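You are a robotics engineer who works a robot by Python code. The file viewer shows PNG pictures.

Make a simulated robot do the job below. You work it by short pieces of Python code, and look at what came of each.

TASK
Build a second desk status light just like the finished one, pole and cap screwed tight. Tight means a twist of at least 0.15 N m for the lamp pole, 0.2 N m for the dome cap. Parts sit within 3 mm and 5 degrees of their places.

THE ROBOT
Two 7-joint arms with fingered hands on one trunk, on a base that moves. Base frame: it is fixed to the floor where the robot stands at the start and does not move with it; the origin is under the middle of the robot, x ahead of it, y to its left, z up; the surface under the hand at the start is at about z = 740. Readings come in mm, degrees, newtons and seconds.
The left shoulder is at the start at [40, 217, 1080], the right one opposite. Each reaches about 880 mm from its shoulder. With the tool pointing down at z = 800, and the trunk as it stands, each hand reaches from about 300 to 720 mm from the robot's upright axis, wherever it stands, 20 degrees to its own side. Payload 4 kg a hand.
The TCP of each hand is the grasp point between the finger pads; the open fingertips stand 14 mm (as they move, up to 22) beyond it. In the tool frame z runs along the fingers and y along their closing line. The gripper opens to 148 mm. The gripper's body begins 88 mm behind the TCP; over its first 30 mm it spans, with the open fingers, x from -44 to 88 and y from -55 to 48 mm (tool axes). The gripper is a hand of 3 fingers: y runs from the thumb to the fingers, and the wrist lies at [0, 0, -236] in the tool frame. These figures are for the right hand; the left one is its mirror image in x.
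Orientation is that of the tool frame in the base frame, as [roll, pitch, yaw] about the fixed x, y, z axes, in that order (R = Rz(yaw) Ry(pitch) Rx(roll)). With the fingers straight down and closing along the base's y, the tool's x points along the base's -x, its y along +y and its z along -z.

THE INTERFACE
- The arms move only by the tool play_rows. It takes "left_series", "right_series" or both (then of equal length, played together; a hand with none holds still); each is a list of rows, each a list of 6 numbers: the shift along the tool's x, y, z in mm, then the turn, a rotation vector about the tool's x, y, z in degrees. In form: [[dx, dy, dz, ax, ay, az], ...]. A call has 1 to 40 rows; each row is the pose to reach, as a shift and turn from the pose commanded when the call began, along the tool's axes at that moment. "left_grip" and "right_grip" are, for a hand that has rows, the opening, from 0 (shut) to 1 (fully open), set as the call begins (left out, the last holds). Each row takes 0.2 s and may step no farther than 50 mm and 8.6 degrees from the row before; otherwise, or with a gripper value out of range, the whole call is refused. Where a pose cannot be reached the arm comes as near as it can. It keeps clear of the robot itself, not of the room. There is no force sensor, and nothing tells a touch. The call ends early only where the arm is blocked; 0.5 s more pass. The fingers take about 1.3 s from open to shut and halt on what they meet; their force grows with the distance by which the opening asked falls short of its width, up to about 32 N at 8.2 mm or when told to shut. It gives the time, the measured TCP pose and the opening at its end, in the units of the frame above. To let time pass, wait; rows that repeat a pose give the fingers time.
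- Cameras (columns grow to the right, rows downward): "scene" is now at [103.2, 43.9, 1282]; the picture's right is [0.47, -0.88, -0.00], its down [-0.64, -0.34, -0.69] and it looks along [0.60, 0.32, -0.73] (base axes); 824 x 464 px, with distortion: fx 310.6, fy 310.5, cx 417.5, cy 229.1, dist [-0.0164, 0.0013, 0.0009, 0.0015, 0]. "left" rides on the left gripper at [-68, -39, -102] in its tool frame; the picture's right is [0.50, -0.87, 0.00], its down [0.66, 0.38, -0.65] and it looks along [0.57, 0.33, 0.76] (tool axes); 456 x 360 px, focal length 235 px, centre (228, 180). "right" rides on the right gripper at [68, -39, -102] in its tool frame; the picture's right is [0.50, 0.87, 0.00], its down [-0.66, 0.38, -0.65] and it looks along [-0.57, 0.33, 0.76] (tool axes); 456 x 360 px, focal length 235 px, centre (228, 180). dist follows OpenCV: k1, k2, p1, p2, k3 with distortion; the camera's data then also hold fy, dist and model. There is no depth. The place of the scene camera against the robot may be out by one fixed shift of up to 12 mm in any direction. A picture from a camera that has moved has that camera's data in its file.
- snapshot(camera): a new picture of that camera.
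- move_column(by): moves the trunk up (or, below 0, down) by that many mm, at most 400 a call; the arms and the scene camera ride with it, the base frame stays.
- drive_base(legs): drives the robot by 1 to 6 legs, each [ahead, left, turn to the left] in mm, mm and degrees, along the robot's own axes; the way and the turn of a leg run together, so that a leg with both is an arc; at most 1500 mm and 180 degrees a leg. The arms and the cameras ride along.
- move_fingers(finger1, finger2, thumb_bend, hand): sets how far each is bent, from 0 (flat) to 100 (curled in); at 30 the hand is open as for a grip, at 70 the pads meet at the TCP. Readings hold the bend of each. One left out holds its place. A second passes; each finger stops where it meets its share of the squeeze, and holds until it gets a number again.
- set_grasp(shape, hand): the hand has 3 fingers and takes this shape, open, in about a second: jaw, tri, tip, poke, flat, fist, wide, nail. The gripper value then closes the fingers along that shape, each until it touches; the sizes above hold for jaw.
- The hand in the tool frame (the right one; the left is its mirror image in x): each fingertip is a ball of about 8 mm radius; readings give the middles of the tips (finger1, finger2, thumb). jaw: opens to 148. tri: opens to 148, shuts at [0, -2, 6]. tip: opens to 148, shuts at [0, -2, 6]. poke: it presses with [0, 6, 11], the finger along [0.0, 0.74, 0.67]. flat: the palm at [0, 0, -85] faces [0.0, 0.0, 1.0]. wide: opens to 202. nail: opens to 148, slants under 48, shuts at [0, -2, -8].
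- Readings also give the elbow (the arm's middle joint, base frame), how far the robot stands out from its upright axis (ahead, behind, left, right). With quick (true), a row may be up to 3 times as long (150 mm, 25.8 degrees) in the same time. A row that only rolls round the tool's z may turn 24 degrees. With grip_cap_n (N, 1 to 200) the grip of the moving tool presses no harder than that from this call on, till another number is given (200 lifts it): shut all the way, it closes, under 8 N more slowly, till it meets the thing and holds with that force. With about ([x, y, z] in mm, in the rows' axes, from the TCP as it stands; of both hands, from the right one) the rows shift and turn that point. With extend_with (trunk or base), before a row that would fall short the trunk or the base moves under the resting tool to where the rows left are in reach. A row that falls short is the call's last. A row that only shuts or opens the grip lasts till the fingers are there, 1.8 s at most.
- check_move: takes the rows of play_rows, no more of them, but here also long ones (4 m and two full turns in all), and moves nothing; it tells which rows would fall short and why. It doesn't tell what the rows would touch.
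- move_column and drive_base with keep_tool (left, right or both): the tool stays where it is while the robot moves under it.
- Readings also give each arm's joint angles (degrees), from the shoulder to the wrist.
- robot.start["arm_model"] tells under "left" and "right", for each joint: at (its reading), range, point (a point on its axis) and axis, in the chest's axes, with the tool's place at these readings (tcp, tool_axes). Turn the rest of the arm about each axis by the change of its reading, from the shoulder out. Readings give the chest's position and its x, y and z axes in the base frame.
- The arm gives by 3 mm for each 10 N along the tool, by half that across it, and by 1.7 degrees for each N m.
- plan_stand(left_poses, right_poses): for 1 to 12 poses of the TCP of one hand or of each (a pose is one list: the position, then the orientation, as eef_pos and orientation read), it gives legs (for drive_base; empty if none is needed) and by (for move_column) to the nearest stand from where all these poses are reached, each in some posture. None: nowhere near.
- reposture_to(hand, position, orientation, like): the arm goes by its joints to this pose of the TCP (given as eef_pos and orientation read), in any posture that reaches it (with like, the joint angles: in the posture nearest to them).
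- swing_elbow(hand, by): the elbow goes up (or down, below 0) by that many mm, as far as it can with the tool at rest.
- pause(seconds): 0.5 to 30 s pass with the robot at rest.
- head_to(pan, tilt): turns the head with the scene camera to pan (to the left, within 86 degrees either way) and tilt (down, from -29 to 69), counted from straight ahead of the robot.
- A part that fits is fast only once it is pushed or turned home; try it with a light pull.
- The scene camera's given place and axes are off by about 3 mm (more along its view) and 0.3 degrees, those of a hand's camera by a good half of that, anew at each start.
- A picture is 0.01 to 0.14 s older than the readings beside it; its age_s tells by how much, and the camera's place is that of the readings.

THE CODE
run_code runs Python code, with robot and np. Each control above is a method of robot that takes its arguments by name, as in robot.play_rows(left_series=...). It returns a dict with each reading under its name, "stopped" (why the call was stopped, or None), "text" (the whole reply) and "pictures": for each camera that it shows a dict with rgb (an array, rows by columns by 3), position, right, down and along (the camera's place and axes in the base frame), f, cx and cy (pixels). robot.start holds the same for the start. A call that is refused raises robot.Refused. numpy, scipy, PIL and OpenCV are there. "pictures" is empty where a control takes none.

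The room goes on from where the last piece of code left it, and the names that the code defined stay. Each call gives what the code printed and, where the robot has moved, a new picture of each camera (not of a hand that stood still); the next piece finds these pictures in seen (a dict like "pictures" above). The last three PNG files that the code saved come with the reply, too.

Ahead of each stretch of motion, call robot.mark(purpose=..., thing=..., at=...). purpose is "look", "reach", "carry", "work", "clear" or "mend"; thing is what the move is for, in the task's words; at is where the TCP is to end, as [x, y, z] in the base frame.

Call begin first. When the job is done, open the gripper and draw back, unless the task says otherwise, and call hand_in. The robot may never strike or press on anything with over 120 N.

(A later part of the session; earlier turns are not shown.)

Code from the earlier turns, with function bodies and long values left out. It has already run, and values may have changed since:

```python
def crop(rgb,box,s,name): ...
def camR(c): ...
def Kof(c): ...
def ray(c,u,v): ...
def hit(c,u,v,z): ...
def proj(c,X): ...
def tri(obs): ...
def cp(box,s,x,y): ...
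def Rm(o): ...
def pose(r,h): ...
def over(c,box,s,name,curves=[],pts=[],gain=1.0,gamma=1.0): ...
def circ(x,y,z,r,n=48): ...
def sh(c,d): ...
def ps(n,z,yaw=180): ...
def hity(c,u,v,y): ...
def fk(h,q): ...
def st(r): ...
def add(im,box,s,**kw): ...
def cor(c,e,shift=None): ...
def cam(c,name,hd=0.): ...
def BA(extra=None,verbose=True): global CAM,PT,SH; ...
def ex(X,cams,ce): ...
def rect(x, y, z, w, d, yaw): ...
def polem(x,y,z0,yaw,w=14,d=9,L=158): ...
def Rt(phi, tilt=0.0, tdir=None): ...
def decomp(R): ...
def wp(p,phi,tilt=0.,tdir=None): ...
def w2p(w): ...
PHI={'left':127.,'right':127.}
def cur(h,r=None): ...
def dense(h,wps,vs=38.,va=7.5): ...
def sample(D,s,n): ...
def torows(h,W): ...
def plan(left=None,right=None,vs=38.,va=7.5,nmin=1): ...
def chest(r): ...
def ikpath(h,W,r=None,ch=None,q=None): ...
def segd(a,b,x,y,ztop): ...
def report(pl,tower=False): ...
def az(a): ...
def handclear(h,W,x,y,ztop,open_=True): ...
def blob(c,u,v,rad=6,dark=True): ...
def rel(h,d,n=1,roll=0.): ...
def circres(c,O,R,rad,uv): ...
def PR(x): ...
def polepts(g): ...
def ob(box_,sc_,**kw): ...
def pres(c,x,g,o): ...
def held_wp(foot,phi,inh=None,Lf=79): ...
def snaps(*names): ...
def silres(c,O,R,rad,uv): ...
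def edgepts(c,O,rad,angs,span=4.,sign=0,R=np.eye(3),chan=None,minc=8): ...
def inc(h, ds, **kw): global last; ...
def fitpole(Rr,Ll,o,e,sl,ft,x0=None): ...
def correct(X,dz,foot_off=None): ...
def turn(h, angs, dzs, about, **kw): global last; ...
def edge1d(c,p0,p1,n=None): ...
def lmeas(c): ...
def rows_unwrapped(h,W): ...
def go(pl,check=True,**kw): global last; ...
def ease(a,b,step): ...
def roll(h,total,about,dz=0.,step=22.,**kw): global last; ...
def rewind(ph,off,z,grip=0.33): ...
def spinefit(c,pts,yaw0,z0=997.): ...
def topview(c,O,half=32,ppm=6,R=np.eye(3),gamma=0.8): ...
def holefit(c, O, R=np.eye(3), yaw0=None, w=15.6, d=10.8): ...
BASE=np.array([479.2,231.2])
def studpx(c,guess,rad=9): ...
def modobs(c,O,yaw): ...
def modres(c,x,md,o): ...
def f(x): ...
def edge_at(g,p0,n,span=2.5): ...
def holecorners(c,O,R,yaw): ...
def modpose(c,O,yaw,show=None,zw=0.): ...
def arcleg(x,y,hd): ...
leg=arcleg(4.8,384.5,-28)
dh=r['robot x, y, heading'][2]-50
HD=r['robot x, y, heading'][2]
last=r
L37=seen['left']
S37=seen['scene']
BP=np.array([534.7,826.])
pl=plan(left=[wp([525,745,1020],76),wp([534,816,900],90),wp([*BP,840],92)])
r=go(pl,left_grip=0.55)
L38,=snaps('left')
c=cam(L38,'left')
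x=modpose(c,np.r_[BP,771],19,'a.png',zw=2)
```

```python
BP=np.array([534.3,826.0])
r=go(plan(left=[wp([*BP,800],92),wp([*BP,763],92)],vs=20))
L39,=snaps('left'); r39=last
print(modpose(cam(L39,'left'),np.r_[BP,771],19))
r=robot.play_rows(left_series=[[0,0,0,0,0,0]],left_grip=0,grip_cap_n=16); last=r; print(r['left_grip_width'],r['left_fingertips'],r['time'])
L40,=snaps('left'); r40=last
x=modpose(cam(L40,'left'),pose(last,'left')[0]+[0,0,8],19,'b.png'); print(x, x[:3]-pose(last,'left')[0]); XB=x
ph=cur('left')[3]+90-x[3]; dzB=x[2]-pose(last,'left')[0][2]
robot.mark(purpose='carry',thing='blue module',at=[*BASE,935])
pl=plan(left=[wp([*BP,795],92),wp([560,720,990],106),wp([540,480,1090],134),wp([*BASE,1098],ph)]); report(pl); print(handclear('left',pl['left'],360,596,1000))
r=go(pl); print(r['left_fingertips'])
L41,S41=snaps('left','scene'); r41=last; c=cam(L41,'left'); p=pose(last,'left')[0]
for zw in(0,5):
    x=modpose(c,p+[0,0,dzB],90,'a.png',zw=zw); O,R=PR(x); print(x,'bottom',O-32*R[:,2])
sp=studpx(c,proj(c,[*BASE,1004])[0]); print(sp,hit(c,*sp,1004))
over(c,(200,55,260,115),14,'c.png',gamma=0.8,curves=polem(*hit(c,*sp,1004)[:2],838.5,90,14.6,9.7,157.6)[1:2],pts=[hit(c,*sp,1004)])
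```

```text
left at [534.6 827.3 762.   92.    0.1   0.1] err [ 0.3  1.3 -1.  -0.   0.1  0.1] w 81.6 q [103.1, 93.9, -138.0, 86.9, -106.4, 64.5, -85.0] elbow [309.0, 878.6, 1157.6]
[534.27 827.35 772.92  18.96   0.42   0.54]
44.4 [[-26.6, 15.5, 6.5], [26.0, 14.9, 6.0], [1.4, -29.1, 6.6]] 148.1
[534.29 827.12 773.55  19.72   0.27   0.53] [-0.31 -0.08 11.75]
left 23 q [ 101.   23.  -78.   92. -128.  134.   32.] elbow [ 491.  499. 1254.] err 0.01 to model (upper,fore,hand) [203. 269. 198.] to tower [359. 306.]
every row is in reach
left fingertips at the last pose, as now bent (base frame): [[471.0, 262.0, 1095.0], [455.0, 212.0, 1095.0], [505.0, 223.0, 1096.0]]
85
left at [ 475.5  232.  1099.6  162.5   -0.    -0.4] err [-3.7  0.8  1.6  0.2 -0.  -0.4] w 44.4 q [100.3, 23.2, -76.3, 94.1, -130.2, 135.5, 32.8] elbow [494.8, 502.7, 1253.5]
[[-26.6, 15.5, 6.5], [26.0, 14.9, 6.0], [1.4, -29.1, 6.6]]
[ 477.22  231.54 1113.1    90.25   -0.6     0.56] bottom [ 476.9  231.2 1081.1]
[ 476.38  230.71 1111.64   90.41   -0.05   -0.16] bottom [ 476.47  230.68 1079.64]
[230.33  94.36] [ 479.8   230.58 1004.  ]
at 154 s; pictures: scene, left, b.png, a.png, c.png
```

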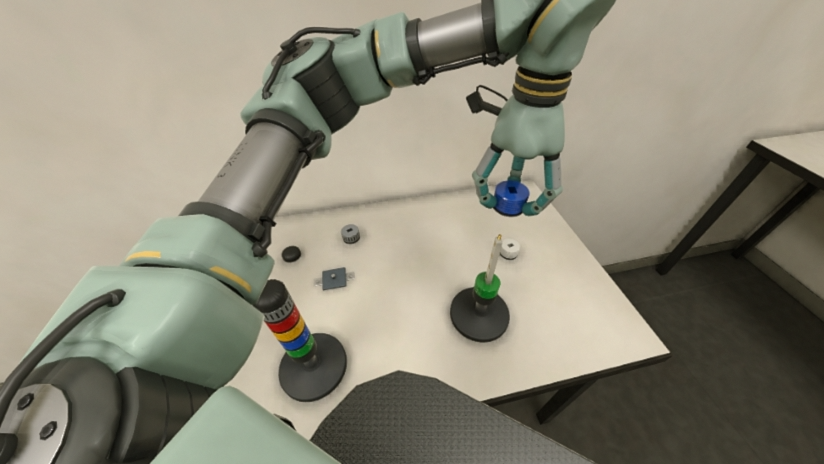

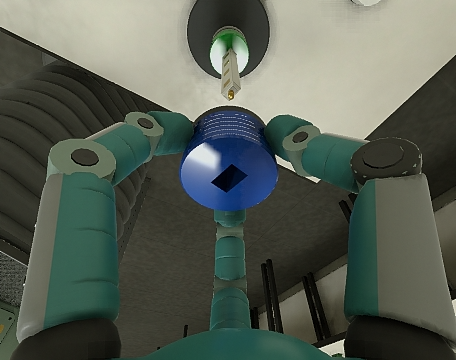

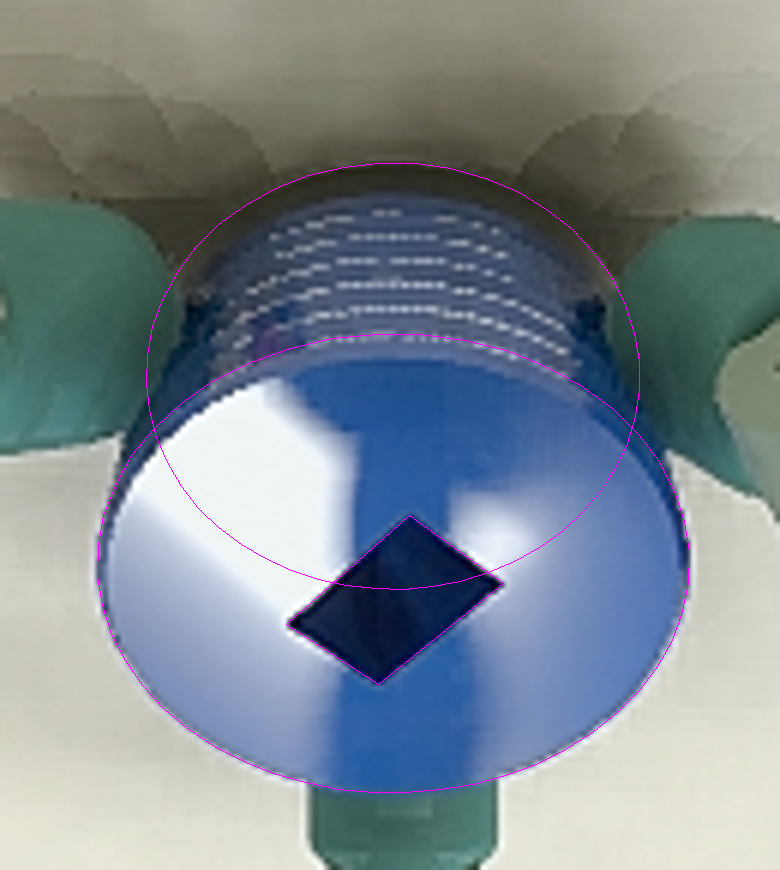

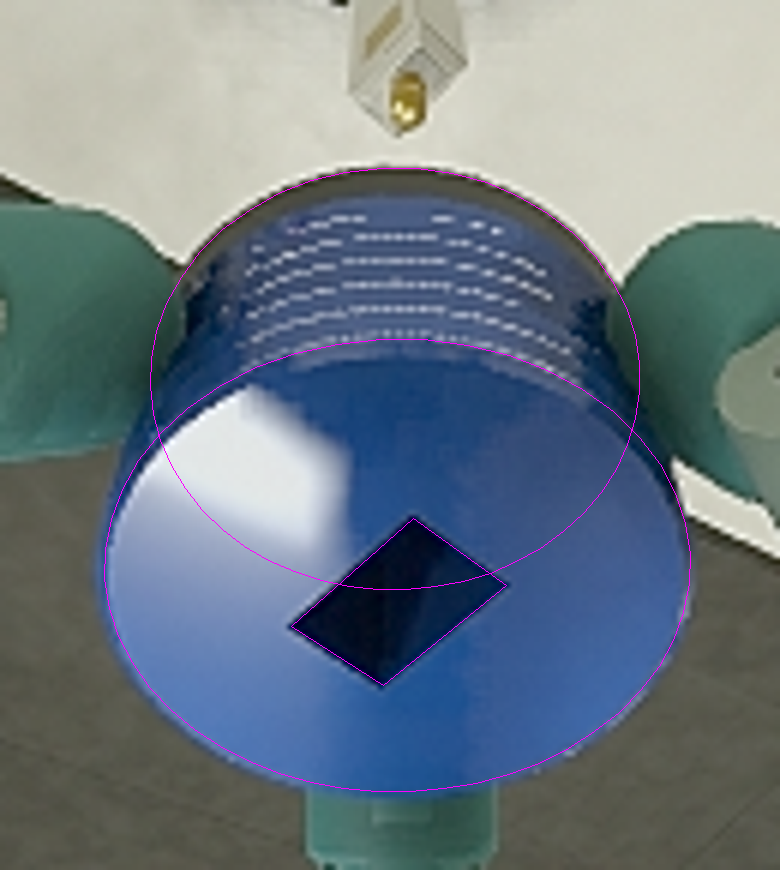

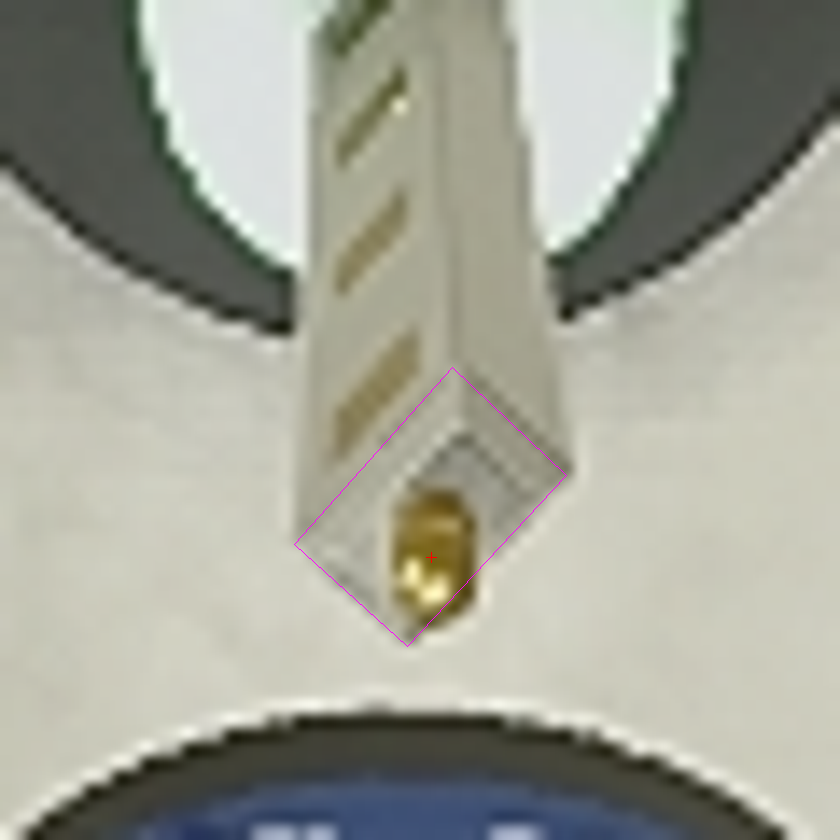

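```python
def feed(h,sx,sy,depth,dyaw=0.,rot=(0,0)):
    zs=[8,24,42]+[depth-x for x in(31,20,14,9,4,0)]; ks=[.4,.85]+[1]*7
    z0=pose(last,h)[0][2]
    inc(h,[[sx*k,sy*k,-z,rot[0]*k,rot[1]*k,dyaw*k] for k,z in zip(ks,zs)])
    return z0-depth-pose(last,h)[0][2]
def slide(h,depth):
    z=ease(0,depth,14); z0=pose(last,h)[0][2]; inc(h,[[0,0,-a] for a in z]); return z0-depth-pose(last,h)[0][2]
e=feed('left',3.6,0.2,91); print('z err',e)
L42,=snaps('left'); c=cam(L42,'left'); p=pose(last,'left')[0]
x=modpose(c,p+[0,0,dzB],90,'a.png'); print(x,x[:3]-p)
over(L42,(150,0,310,220),5,'b.png',gamma=0.7)
```

```text
left at [ 481.2  233.2 1010.3  162.5   -0.    -0.4] w 44.3 q7 38.6 [[-26.6, 15.5, 6.5], [26.0, 14.9, 6.0], [1.4, -29.1, 6.6]] 
z err -1.7000000000000455
[ 481.16  232.81 1023.26   90.31   -0.63    0.63] [-0.04 -0.39 12.96]
at 156 s; pictures: scene, left, a.png, b.png
```

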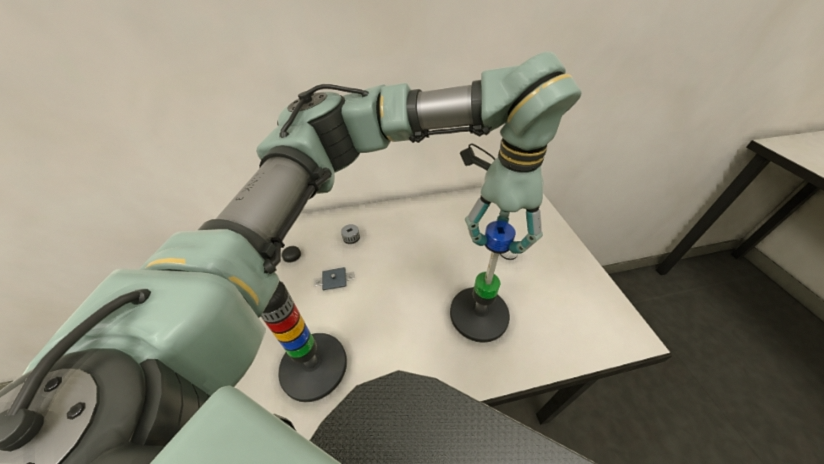

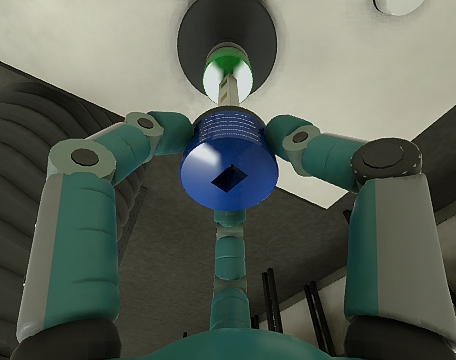

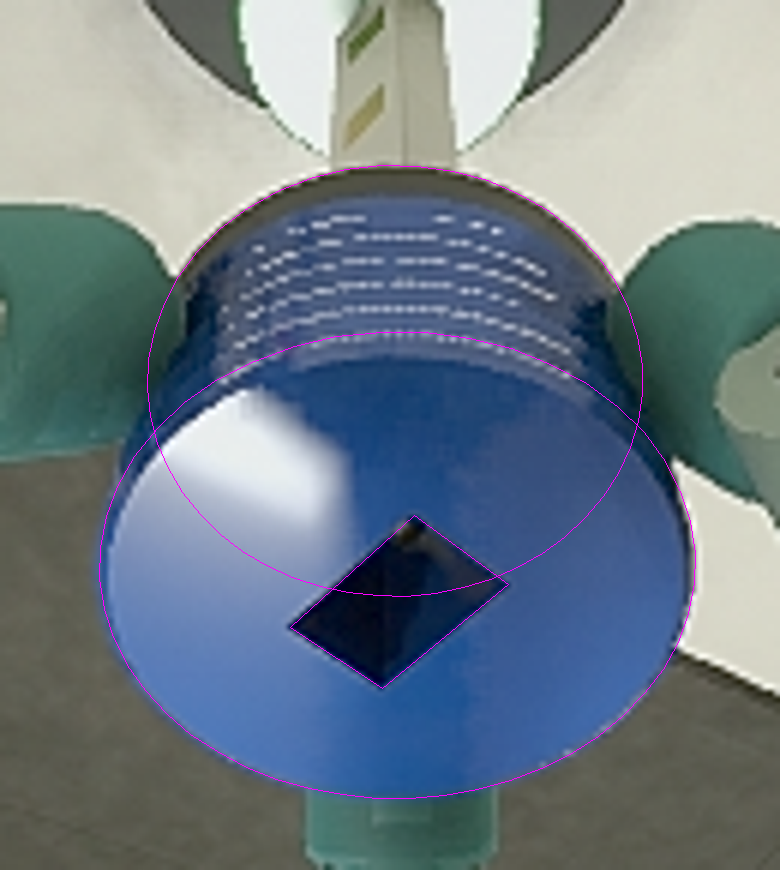

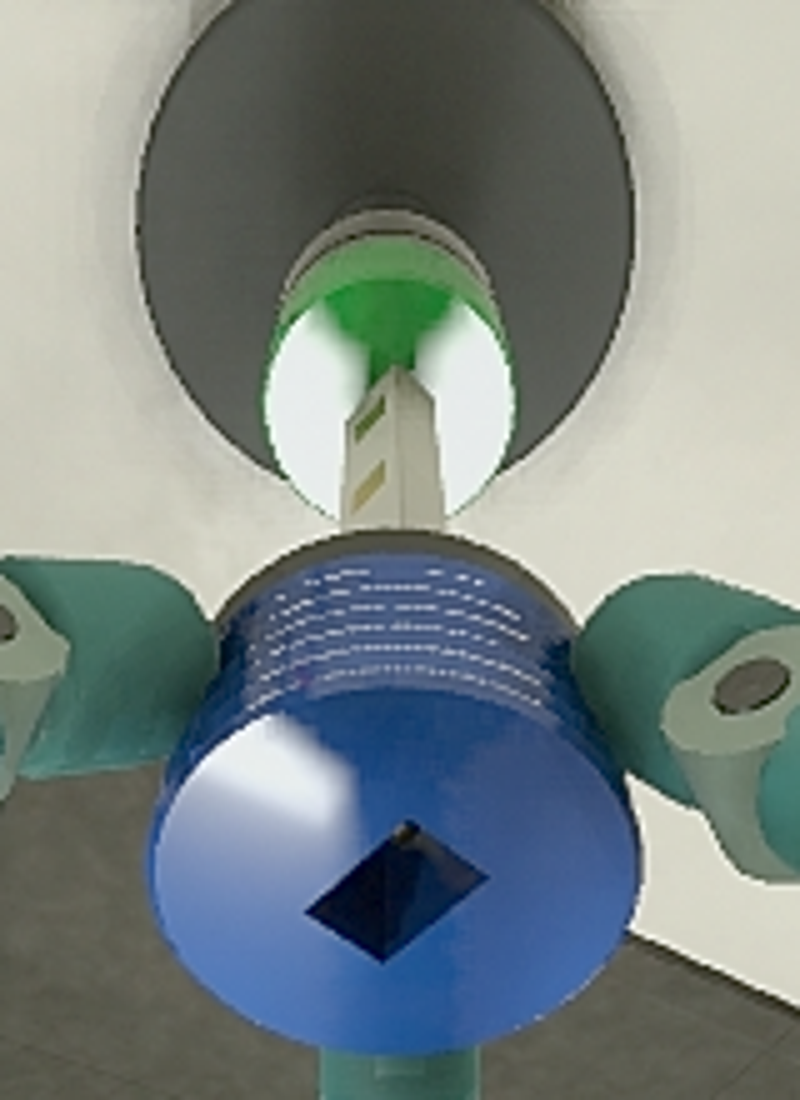

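```python
print(slide('left',76))
robot.mark(purpose='clear',thing='blue module',at=[*BASE,1050])
last=robot.play_rows(left_series=[[0,0,0,0,0,0]],left_grip=0.55)
L43,=snaps('left'); over(L43,(150,0,310,330),3,'a.png',gamma=0.7)
RP=np.array([630.,843.])
c0=cur('left')
pl=plan(left=[c0+np.r_[0,0,85,0,0,0],wp([490,245,1052],162),wp([560,500,1065],148),wp([620,760,970],132),wp([*RP,840],125)],
        right=[wp([180,-120,1096],175),wp([330,30,1098],148),wp([*BASE,1098],115.5)],vs=34)
report(pl); print(handclear('left',pl['left'],360,596,1000))
print([int(np.linalg.norm(a[:3]-b[:3])) for a,b in zip(pl['left'],pl['right'])])
```

```text
left at [480.1 231.8 933.1 162.5  -0.   -0.4] w 44.3 q7 41.3 [[-26.6, 15.5, 6.5], [26.0, 14.9, 6.0], [1.4, -29.1, 6.6]] 
1.1999999999999318
left 27 q [  82.   83. -105.   63. -104.   83.  -73.] elbow [ 366.  840. 1167.] err 0.01 to model (upper,fore,hand) [155. 205. 221.] to tower [305. 165.]
right 27 q [  93.   -7.  -63.   69. -164.  156.   45.] elbow [ 287.   66. 1216.] err 0.01 to model (upper,fore,hand) [561. 496. 392.] to tower [321. 288.]
every row is in reach
left fingertips at the last pose, as now bent (base frame): [[653.0, 886.0, 832.0], [585.0, 839.0, 833.0], [660.0, 802.0, 832.0]]
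right fingertips at the last pose, as now bent (base frame): [[449.0, 235.0, 1093.0], [497.0, 259.0, 1091.0], [491.0, 207.0, 1093.0]]
119
[610, 586, 557, 536, 537, 545, 552, 559, 567, 575, 583, 592, 601, 610, 619, 628, 637, 645, 654, 662, 669, 674, 677, 678, 679, 680, 680]
at 160 s; pictures: scene, left, a.png
```

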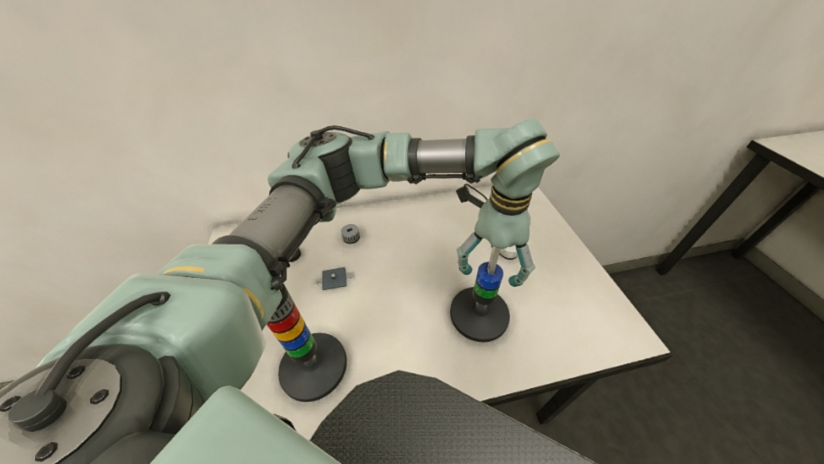

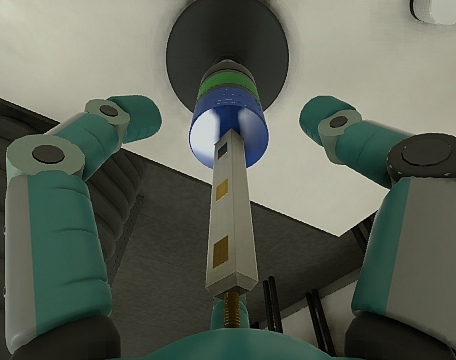

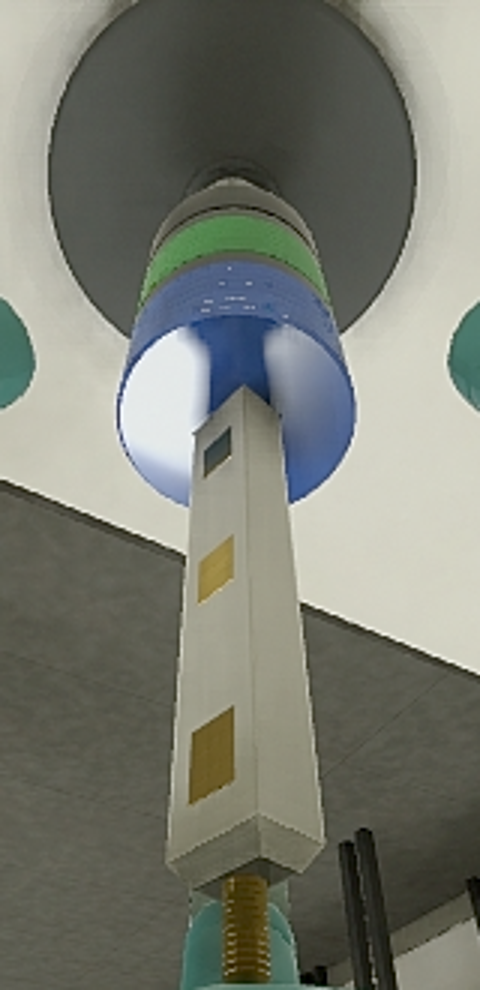

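```python
robot.mark(purpose='carry',thing='yellow module (the left hand reaches for the red module)',at=[*BASE,927])
r=go(pl); print(r['right_fingertips'])
R44,L44=snaps('right','left'); r44=last; c=cam(R44,'right'); p=pose(last,'right')[0]
for zw in(0,5):
    x=modpose(c,p+[0,0,9.0],90,'a.png',zw=zw); O,R=PR(x); print(x,'bottom',O-32*R[:,2])
sp=studpx(c,proj(c,[*BASE,1004])[0]); print(sp,hit(c,*sp,1004))
over(c,(200,55,260,115),14,'c.png',gamma=0.8,curves=polem(*hit(c,*sp,1004)[:2],838.5,90,14.6,9.7,157.6)[1:2],pts=[hit(c,*sp,1004)])
XR=modpose(cam(L44,'left'),np.r_[RP,773],48,'b.png',zw=2); print('red',XR)
```

```text
left at [631.  847.  839.4 125.1  -0.1   0.3] err [ 1.   4.  -0.6  0.1 -0.1  0.3] w 80.7 q [80.6, 83.8, -102.0, 63.3, -105.0, 83.8, -73.5] elbow [363.8, 843.8, 1164.6]
right at [ 479.6  233.2 1096.3  115.4   -0.2    0.2] err [ 0.4  2.  -1.7 -0.1 -0.2  0.2] w 44.2 q [100.7, -3.8, -76.3, 70.2, -134.2, 134.4, 63.1] elbow [277.7, 52.8, 1257.6]
[[25.8, 14.9, 5.3], [-26.1, 16.4, 6.2], [-0.3, -28.3, 5.1]]
[ 478.22  232.47 1105.22   89.83    0.31   -0.11] bottom [ 478.28  232.65 1073.22]
[ 478.19  232.43 1105.28   89.84    0.36   -0.11] bottom [ 478.25  232.63 1073.28]
[226.61  98.46] [ 479.9   229.88 1004.  ]
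red [628.98 843.71 772.94  51.67   0.37   0.28]
at 166 s; pictures: scene, right, left, a.png, c.png, b.png
```

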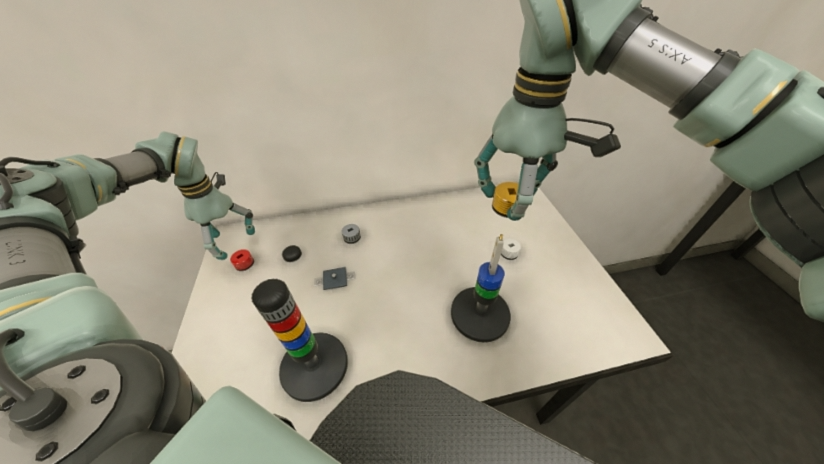

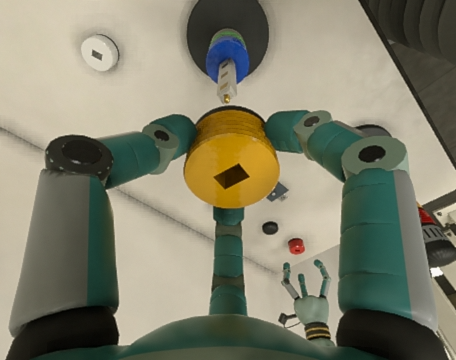

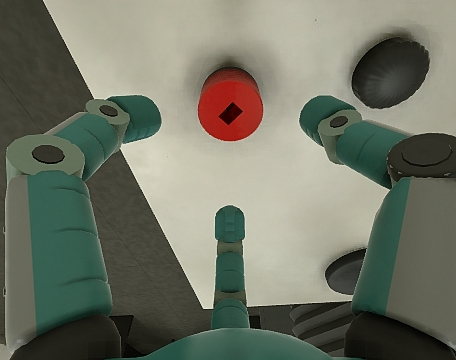

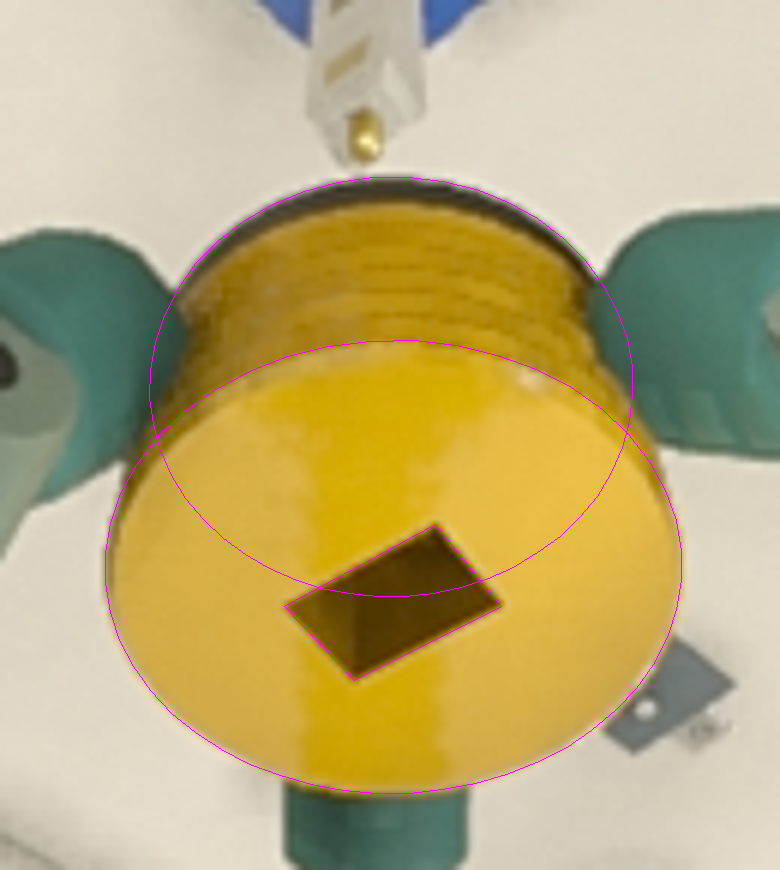

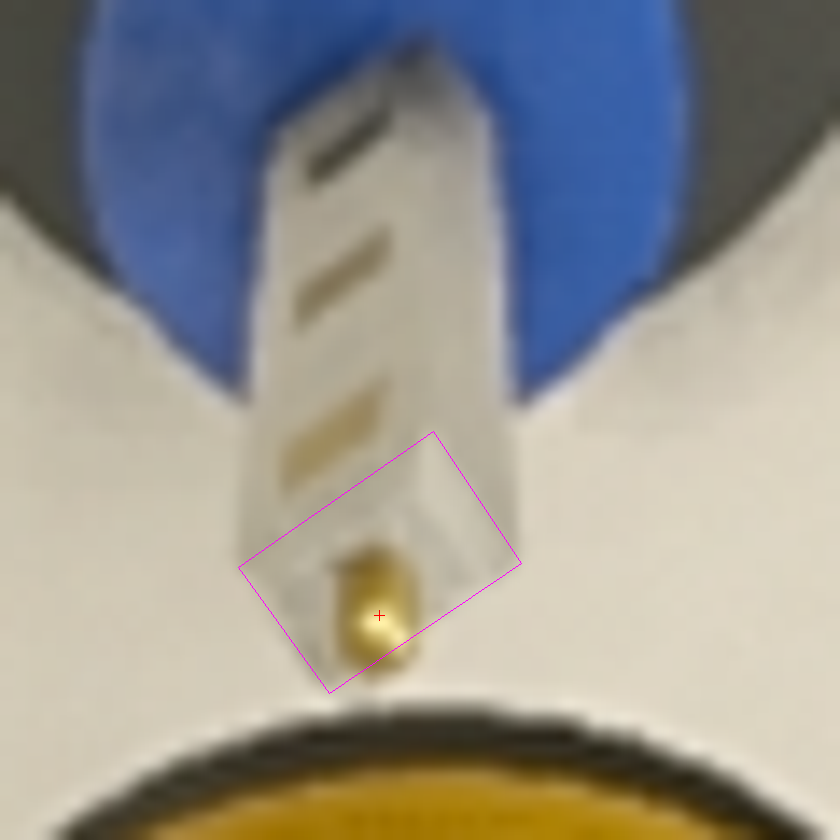

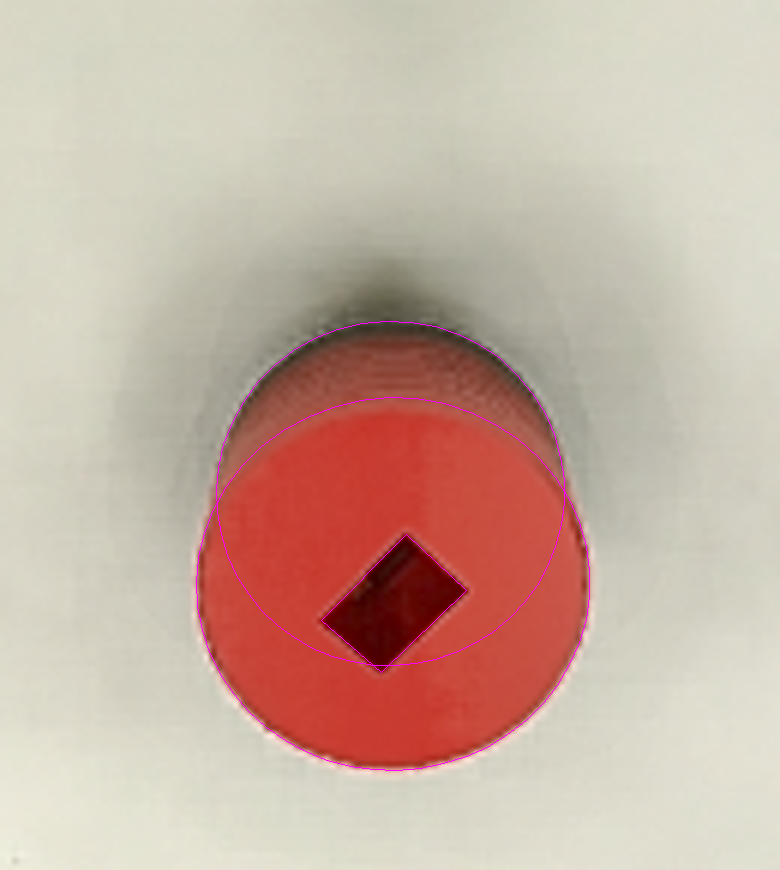

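```python
e=feed('right',1.6,-2.75,86); print('z err',e)
R45,=snaps('right'); c=cam(R45,'right'); p=pose(last,'right')[0]
x=modpose(c,p+[0,0,9],90); print(x,x[:3]-p)
over(R45,(150,0,310,220),5,'b.png',gamma=0.7)
```

```text
right at [ 482.4  231.4 1011.3  115.6   -0.2    0.2] w 44.2 q7 69.0 [[25.8, 14.9, 5.3], [-26.1, 16.4, 6.2], [-0.3, -28.3, 5.1]] 
z err -1.0
[ 481.69  231.72 1020.65   89.87    0.13   -0.15] [-0.71  0.32  9.35]
at 168 s; pictures: scene, right, b.png
```

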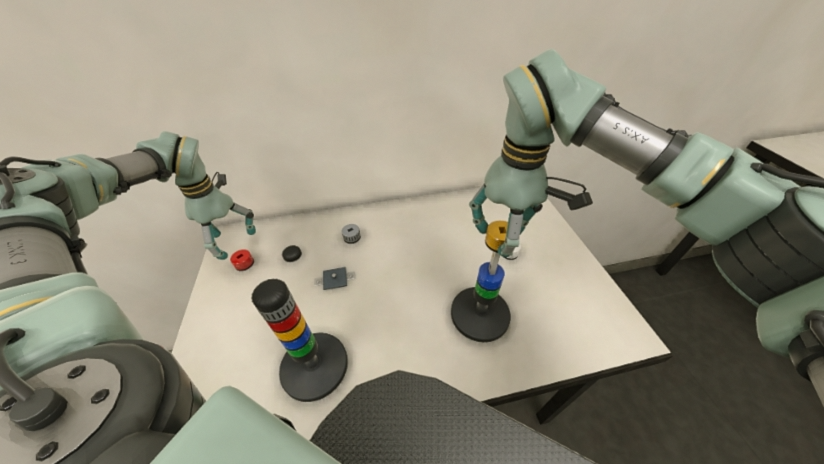

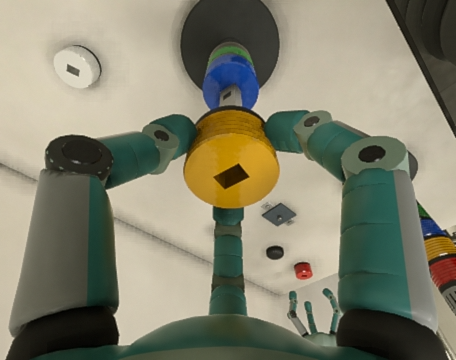

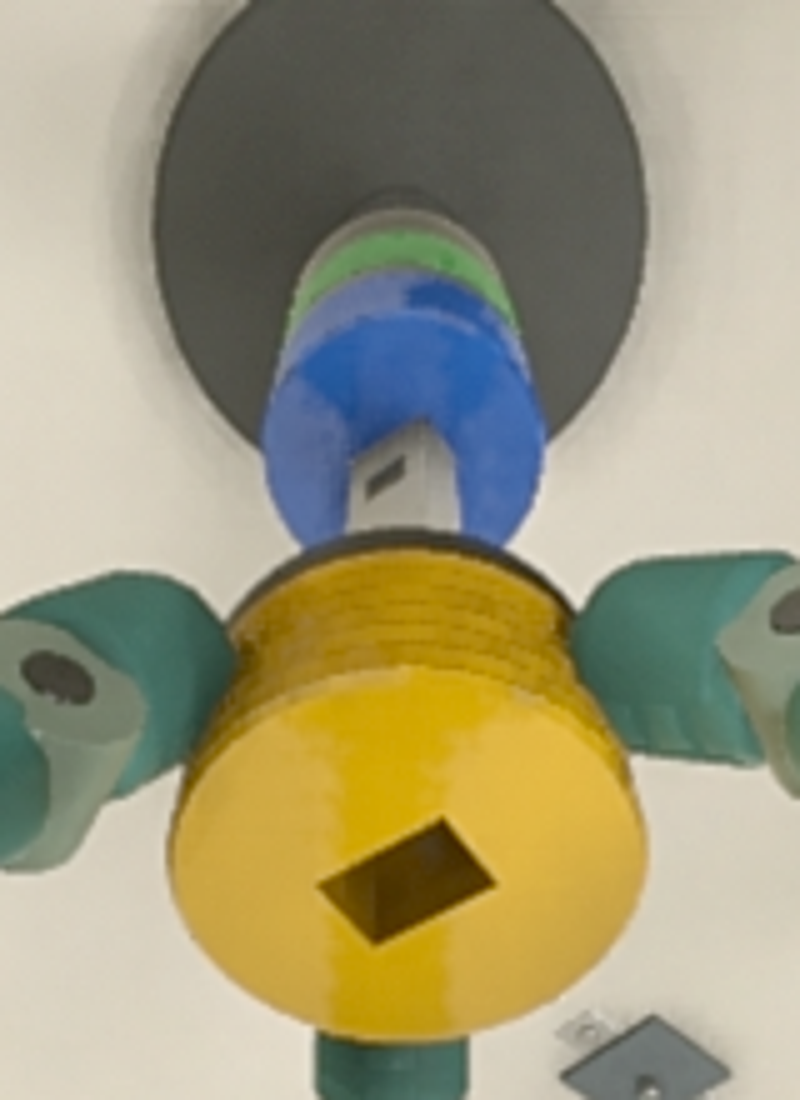

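```python
RP=np.array([629.5,843.7]); c0=cur('right')
robot.mark(purpose='carry',thing='yellow module (the left hand grips the red module)',at=[*BASE,932])
pl=plan(left=[wp([*RP,800],125),wp([*RP,763],125)],right=[c0+np.r_[0,0,-79,0,0,0]],vs=14)
r=go(pl)
z=[[0,0,0,0,0,0]]
last=robot.play_rows(left_series=z,right_series=z,left_grip=0,right_grip=0.55,grip_cap_n=16); print(last['left_grip_width'],last['left_fingertips'],last['right_grip_width'])
R46,L46=snaps('right','left'); over(R46,(150,0,310,330),3,'a.png',gamma=0.7)
p=pose(last,'left')[0]; x=modpose(cam(L46,'left'),p+[0,0,10],51,'b.png'); print(x,x[:3]-p); dzR=x[2]-p[2]; ph=cur('left')[3]+90-x[3]
c0=cur('right')
pl=plan(left=[wp([*RP,795],125),wp([625,740,980],131),wp([560,490,1090],147),wp([*BASE,1098],ph)],
        right=[c0+np.r_[0,0,85,0,0,0],wp([470,218,1052],118),wp([*(BASE+130*az(228)),1030],155,8,225),wp([*(BASE+140*az(225)),910],200,28,225),wp([*(BASE+80*az(225)),815],225,40)],vs=36)
report(pl); print(handclear('left',pl['left'],360,596,1000),handclear('right',pl['right'][7:],*BASE,1009))
print([int(np.linalg.norm(a[:3]-b[:3])) for a,b in zip(pl['left'],pl['right'])])
```

```text
left at [628.3 843.7 765.  125.2  -0.1  -0.2] err [-1.2  0.   2.   0.2 -0.1 -0.2] w 81.0 q [68.8, 78.8, -103.7, 58.0, -92.6, 68.9, -71.0] elbow [382.1, 823.7, 1138.0]
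right at [481.7 229.2 932.5 115.6  -0.3   0.1] err [-0.7 -2.2  0.2  0.  -0.  -0.1] w 44.2 q [82.8, -1.6, -81.1, 76.8, -140.5, 120.3, 72.9] elbow [279.3, 38.3, 1139.4]
44.9 [[-25.0, 15.0, 6.5], [26.7, 15.4, 5.0], [0.3, -30.2, 5.6]] 80.8
[628.03 841.13 774.93  53.19   0.72   0.57] [-0.27 -2.67  9.93]
left 25 q [  97.   22.  -72.   92. -137.  142.   27.] elbow [ 495.  492. 1235.] err 0.01 to model (upper,fore,hand) [192. 255. 231.] to tower [342. 298.]
right 25 q [  56.   33.  -79.  108. -134.   59.  -17.] elbow [  98. -107. 1007.] err 0.01 to model (upper,fore,hand) [564. 418. 386.] to tower [304. 164.]
every row is in reach
left fingertips at the last pose, as now bent (base frame): [[474.0, 257.0, 1091.0], [458.0, 207.0, 1092.0], [509.0, 219.0, 1091.0]]
right fingertips at the last pose, as now bent (base frame): [[442.0, 135.0, 795.0], [382.0, 195.0, 795.0], [451.0, 204.0, 841.0]]
129 -26
[653, 651, 643, 630, 624, 623, 617, 609, 596, 578, 555, 525, 496, 467, 440, 413, 387, 364, 344, 325, 306, 293, 290, 292, 294]
at 172 s; pictures: scene, right, left, a.png, b.png
```

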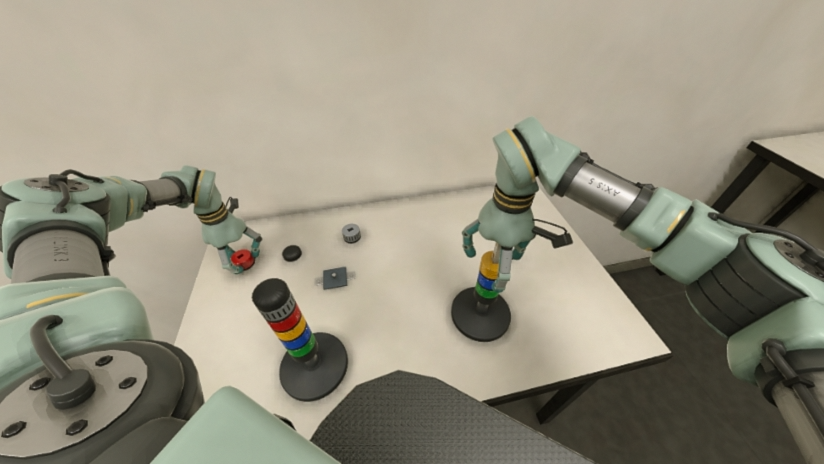

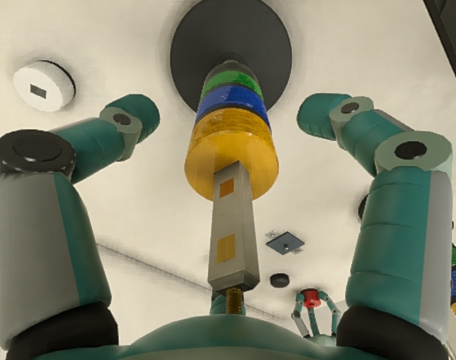

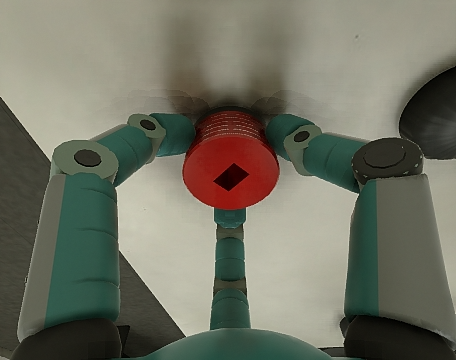

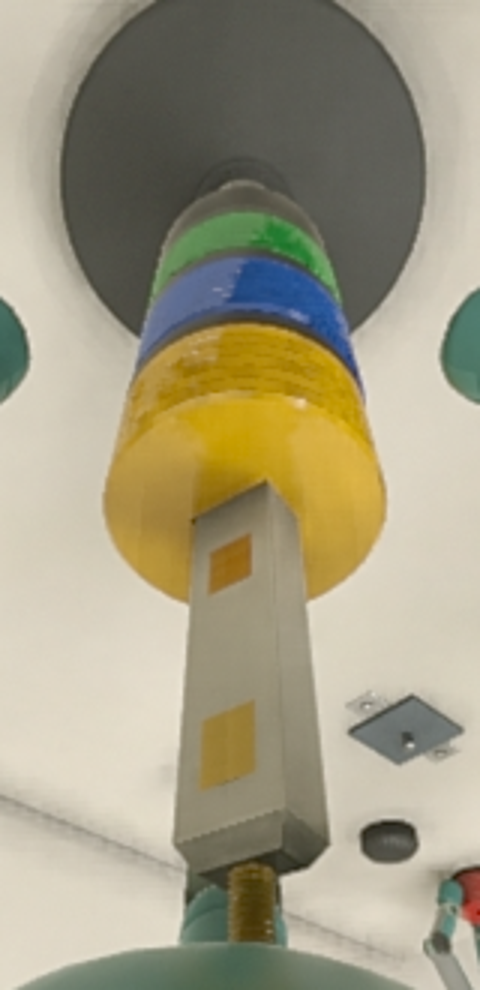

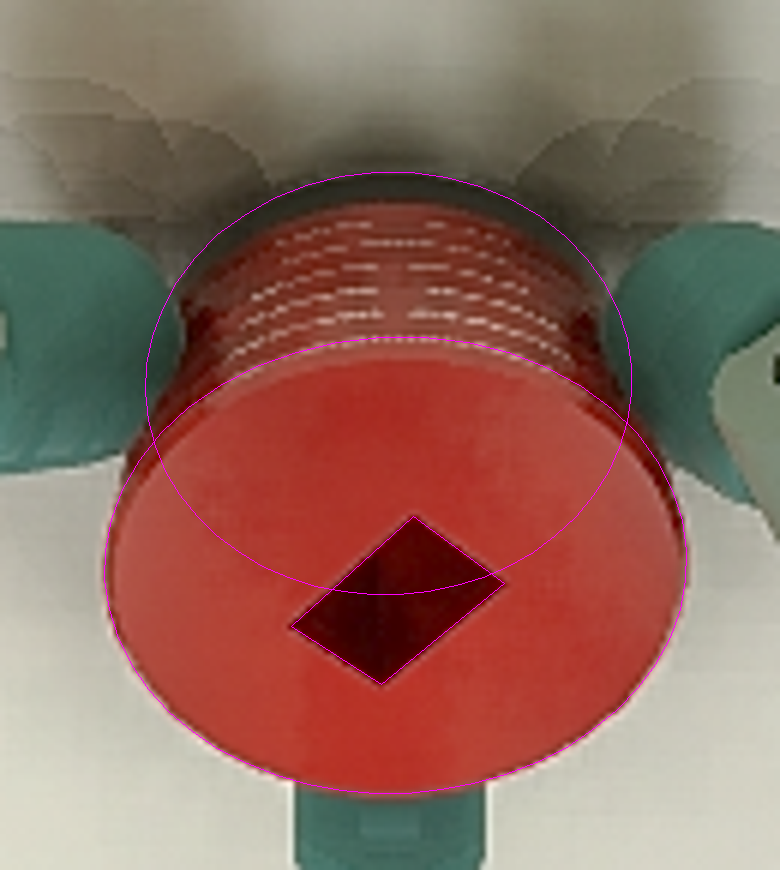

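```python
def handclear2(h,W,x,y,ztop,rho=48,rad_t=25):
    sx=1 if h=='right' else -1
    pts=[([75*sx,-43,-110],28),([0,0,-115],52),([0,0,-200],48)]
    for a in(30,150,270): pts+=[([*(rho*az(a)),6],13),([*((rho*.55+42)*az(a)),-25],15)]
    return [round(min(np.sqrt((q[0]-x)**2+(q[1]-y)**2+max(q[2]-ztop,0)**2)-rad-rad_t for t,rad in pts for q in [w2p(w)[0]+w2p(w)[1]@np.array(t,float)])) for w in W]
pl=plan(left=[wp([*RP,795],125),wp([625,740,980],131),wp([560,490,1090],147),wp([*BASE,1098],ph)],
        right=[c0+np.r_[0,0,90,0,0,0],wp([468,216,1056],118),wp([*(BASE+150*az(230)),1035],155,8,225),wp([*(BASE+165*az(227)),920],200,28,225),wp([*(BASE+130*az(225)),850],225,40)],vs=36)
print(handclear2('right',pl['right'],*BASE,1009,48,9))
robot.mark(purpose='carry',thing='red module',at=[*BASE,958])
r=go(pl); print(r['left_fingertips'])
L47,=snaps('left'); c=cam(L47,'left'); p=pose(last,'left')[0]
for zw in(0,5):
    x=modpose(c,p+[0,0,dzR],90,'a.png',zw=zw); O,R=PR(x); print(x,'bottom',O-32*R[:,2])
sp=studpx(c,proj(c,[*BASE,1004])[0]); print(sp,hit(c,*sp,1005.7))
over(c,(200,55,260,115),14,'c.png',gamma=0.8,curves=polem(*hit(c,*sp,1005.7)[:2],840.2,90,14.6,9.7,157.6)[1:2],pts=[hit(c,*sp,1005.7)])
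```

```text
[-10, 14, 23, 26, 29, 20, 28, 47, 67, 85, 99, 106, 113, 116, 113, 110, 107, 105, 103, 99, 92, 83, 74, 69, 67]
left at [ 480.4  228.2 1098.7  161.7   -0.     0.2] err [ 1.2 -3.   0.7 -0.3 -0.   0.2] w 45.3 q [100.1, 22.4, -75.6, 92.2, -131.5, 137.3, 29.9] elbow [491.0, 497.4, 1245.7]
right at [386.8 137.8 847.5 224.9  28.2 -28.3] err [-0.5 -1.5 -2.5 -0.1 -0.  -0. ] w 80.7 q [58.1, 41.9, -76.8, 117.2, -131.2, 61.7, -17.2] elbow [59.0, -139.7, 1029.5]
[[-24.7, 13.8, 6.1], [26.0, 14.8, 4.9], [0.4, -29.2, 5.0]]
[ 480.88  227.87 1109.47   89.6    -0.22    1.18] bottom [ 480.22  227.74 1077.47]
[ 480.48  227.48 1108.8    89.67    0.01    0.88] bottom [ 479.99  227.49 1076.8 ]
[226.26  95.  ] [ 480.6   231.84 1005.7 ]
at 177 s; pictures: scene, right, left, a.png, c.png
```

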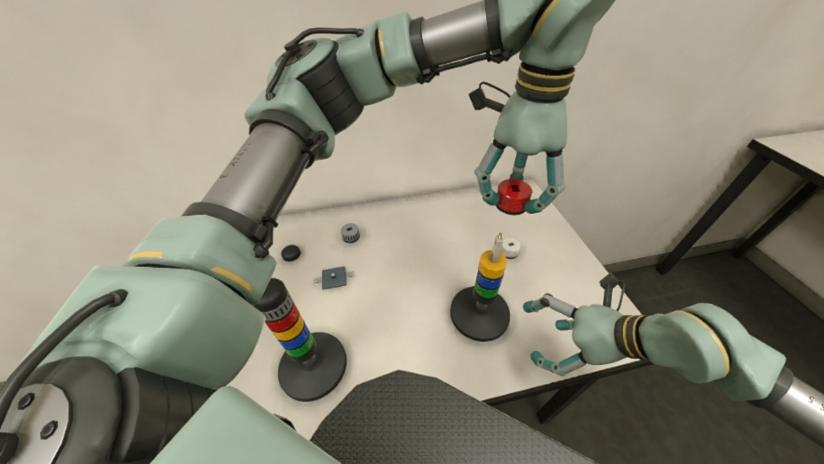

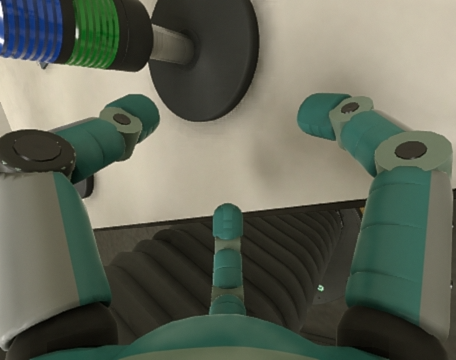

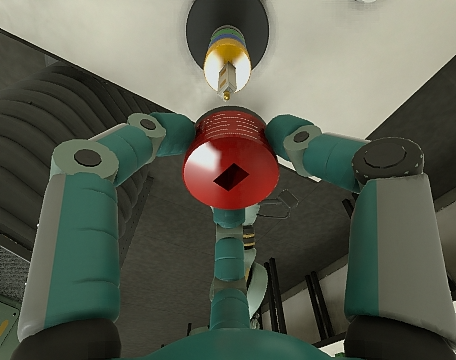

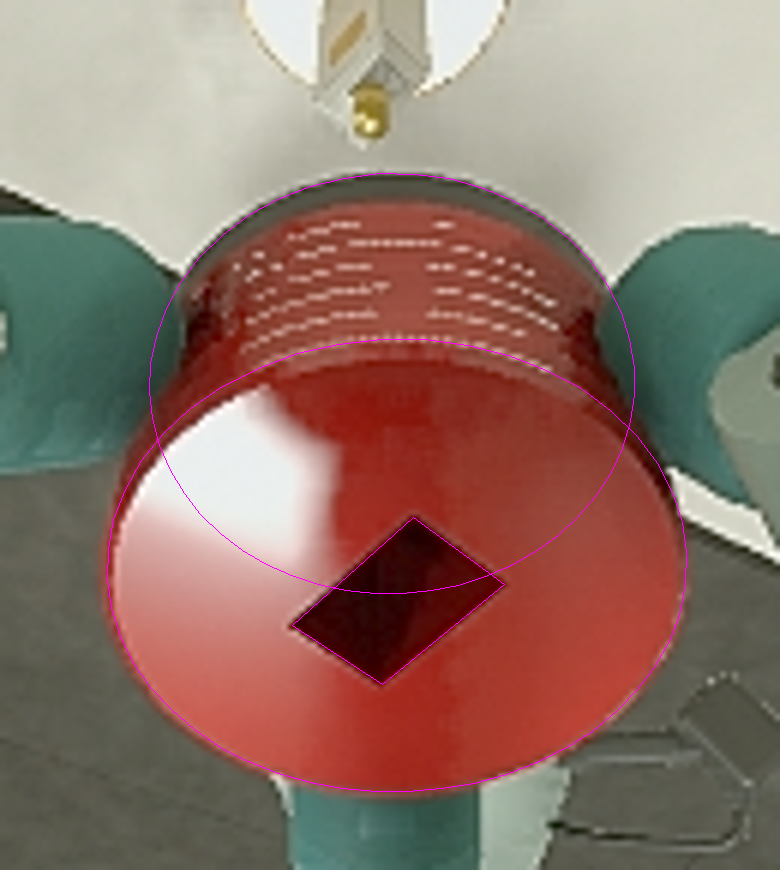

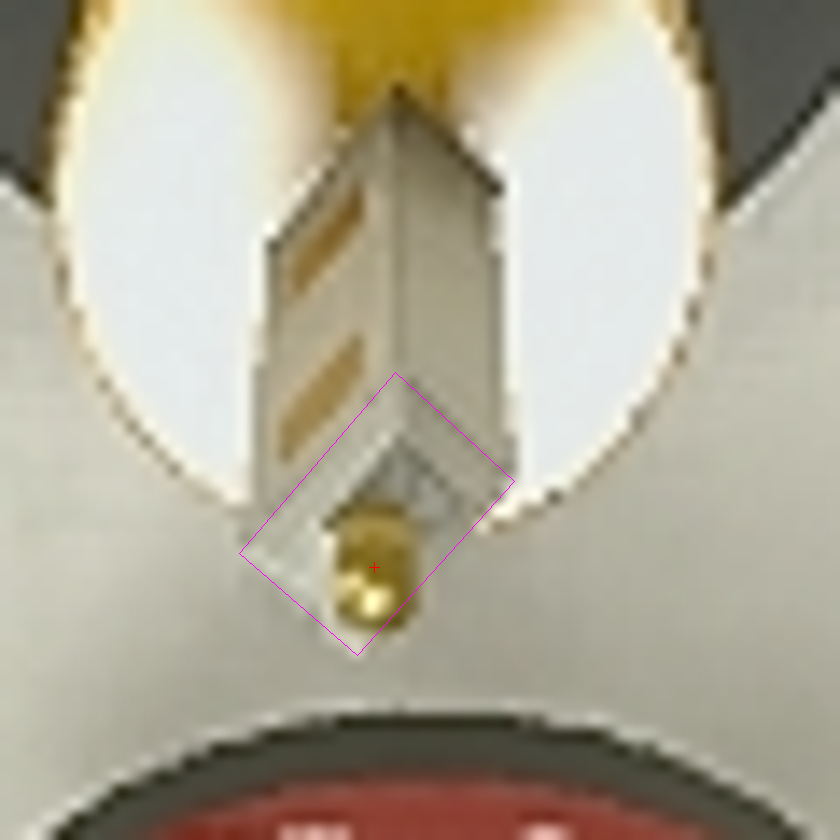

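```python
e=feed('left',0.5,4.2,89,dyaw=0.3); print('z err',e)
L48,=snaps('left'); c=cam(L48,'left'); p=pose(last,'left')[0]
x=modpose(c,p+[0,0,dzR],90); print(x,x[:3]-p)
over(L48,(150,0,310,220),5,'b.png',gamma=0.7)
if e>-3 and abs(x[2]-p[2]-dzR)<2.5:
    print(slide('left',52))
    L49,=snaps('left'); over(L49,(150,0,310,300),4,'a.png',gamma=0.7)
```

```text
left at [ 480.6  231.4 1008.7  162.3    0.     0.1] w 45.3 q7 37.0 [[-24.7, 13.8, 6.1], [26.0, 14.8, 4.9], [0.4, -29.2, 5.0]] 
z err 1.0
[ 482.45  232.32 1019.1    89.45   -0.4     1.27] [ 1.85  0.92 10.4 ]
left at [480.1 231.8 961.1 162.2  -0.3   0.1] w 45.9 q7 37.9 [[-25.2, 15.5, 6.1], [26.0, 14.8, 4.9], [0.4, -29.2, 5.0]] 
-4.399999999999977
at 181 s; pictures: scene, left, b.png, a.png
```

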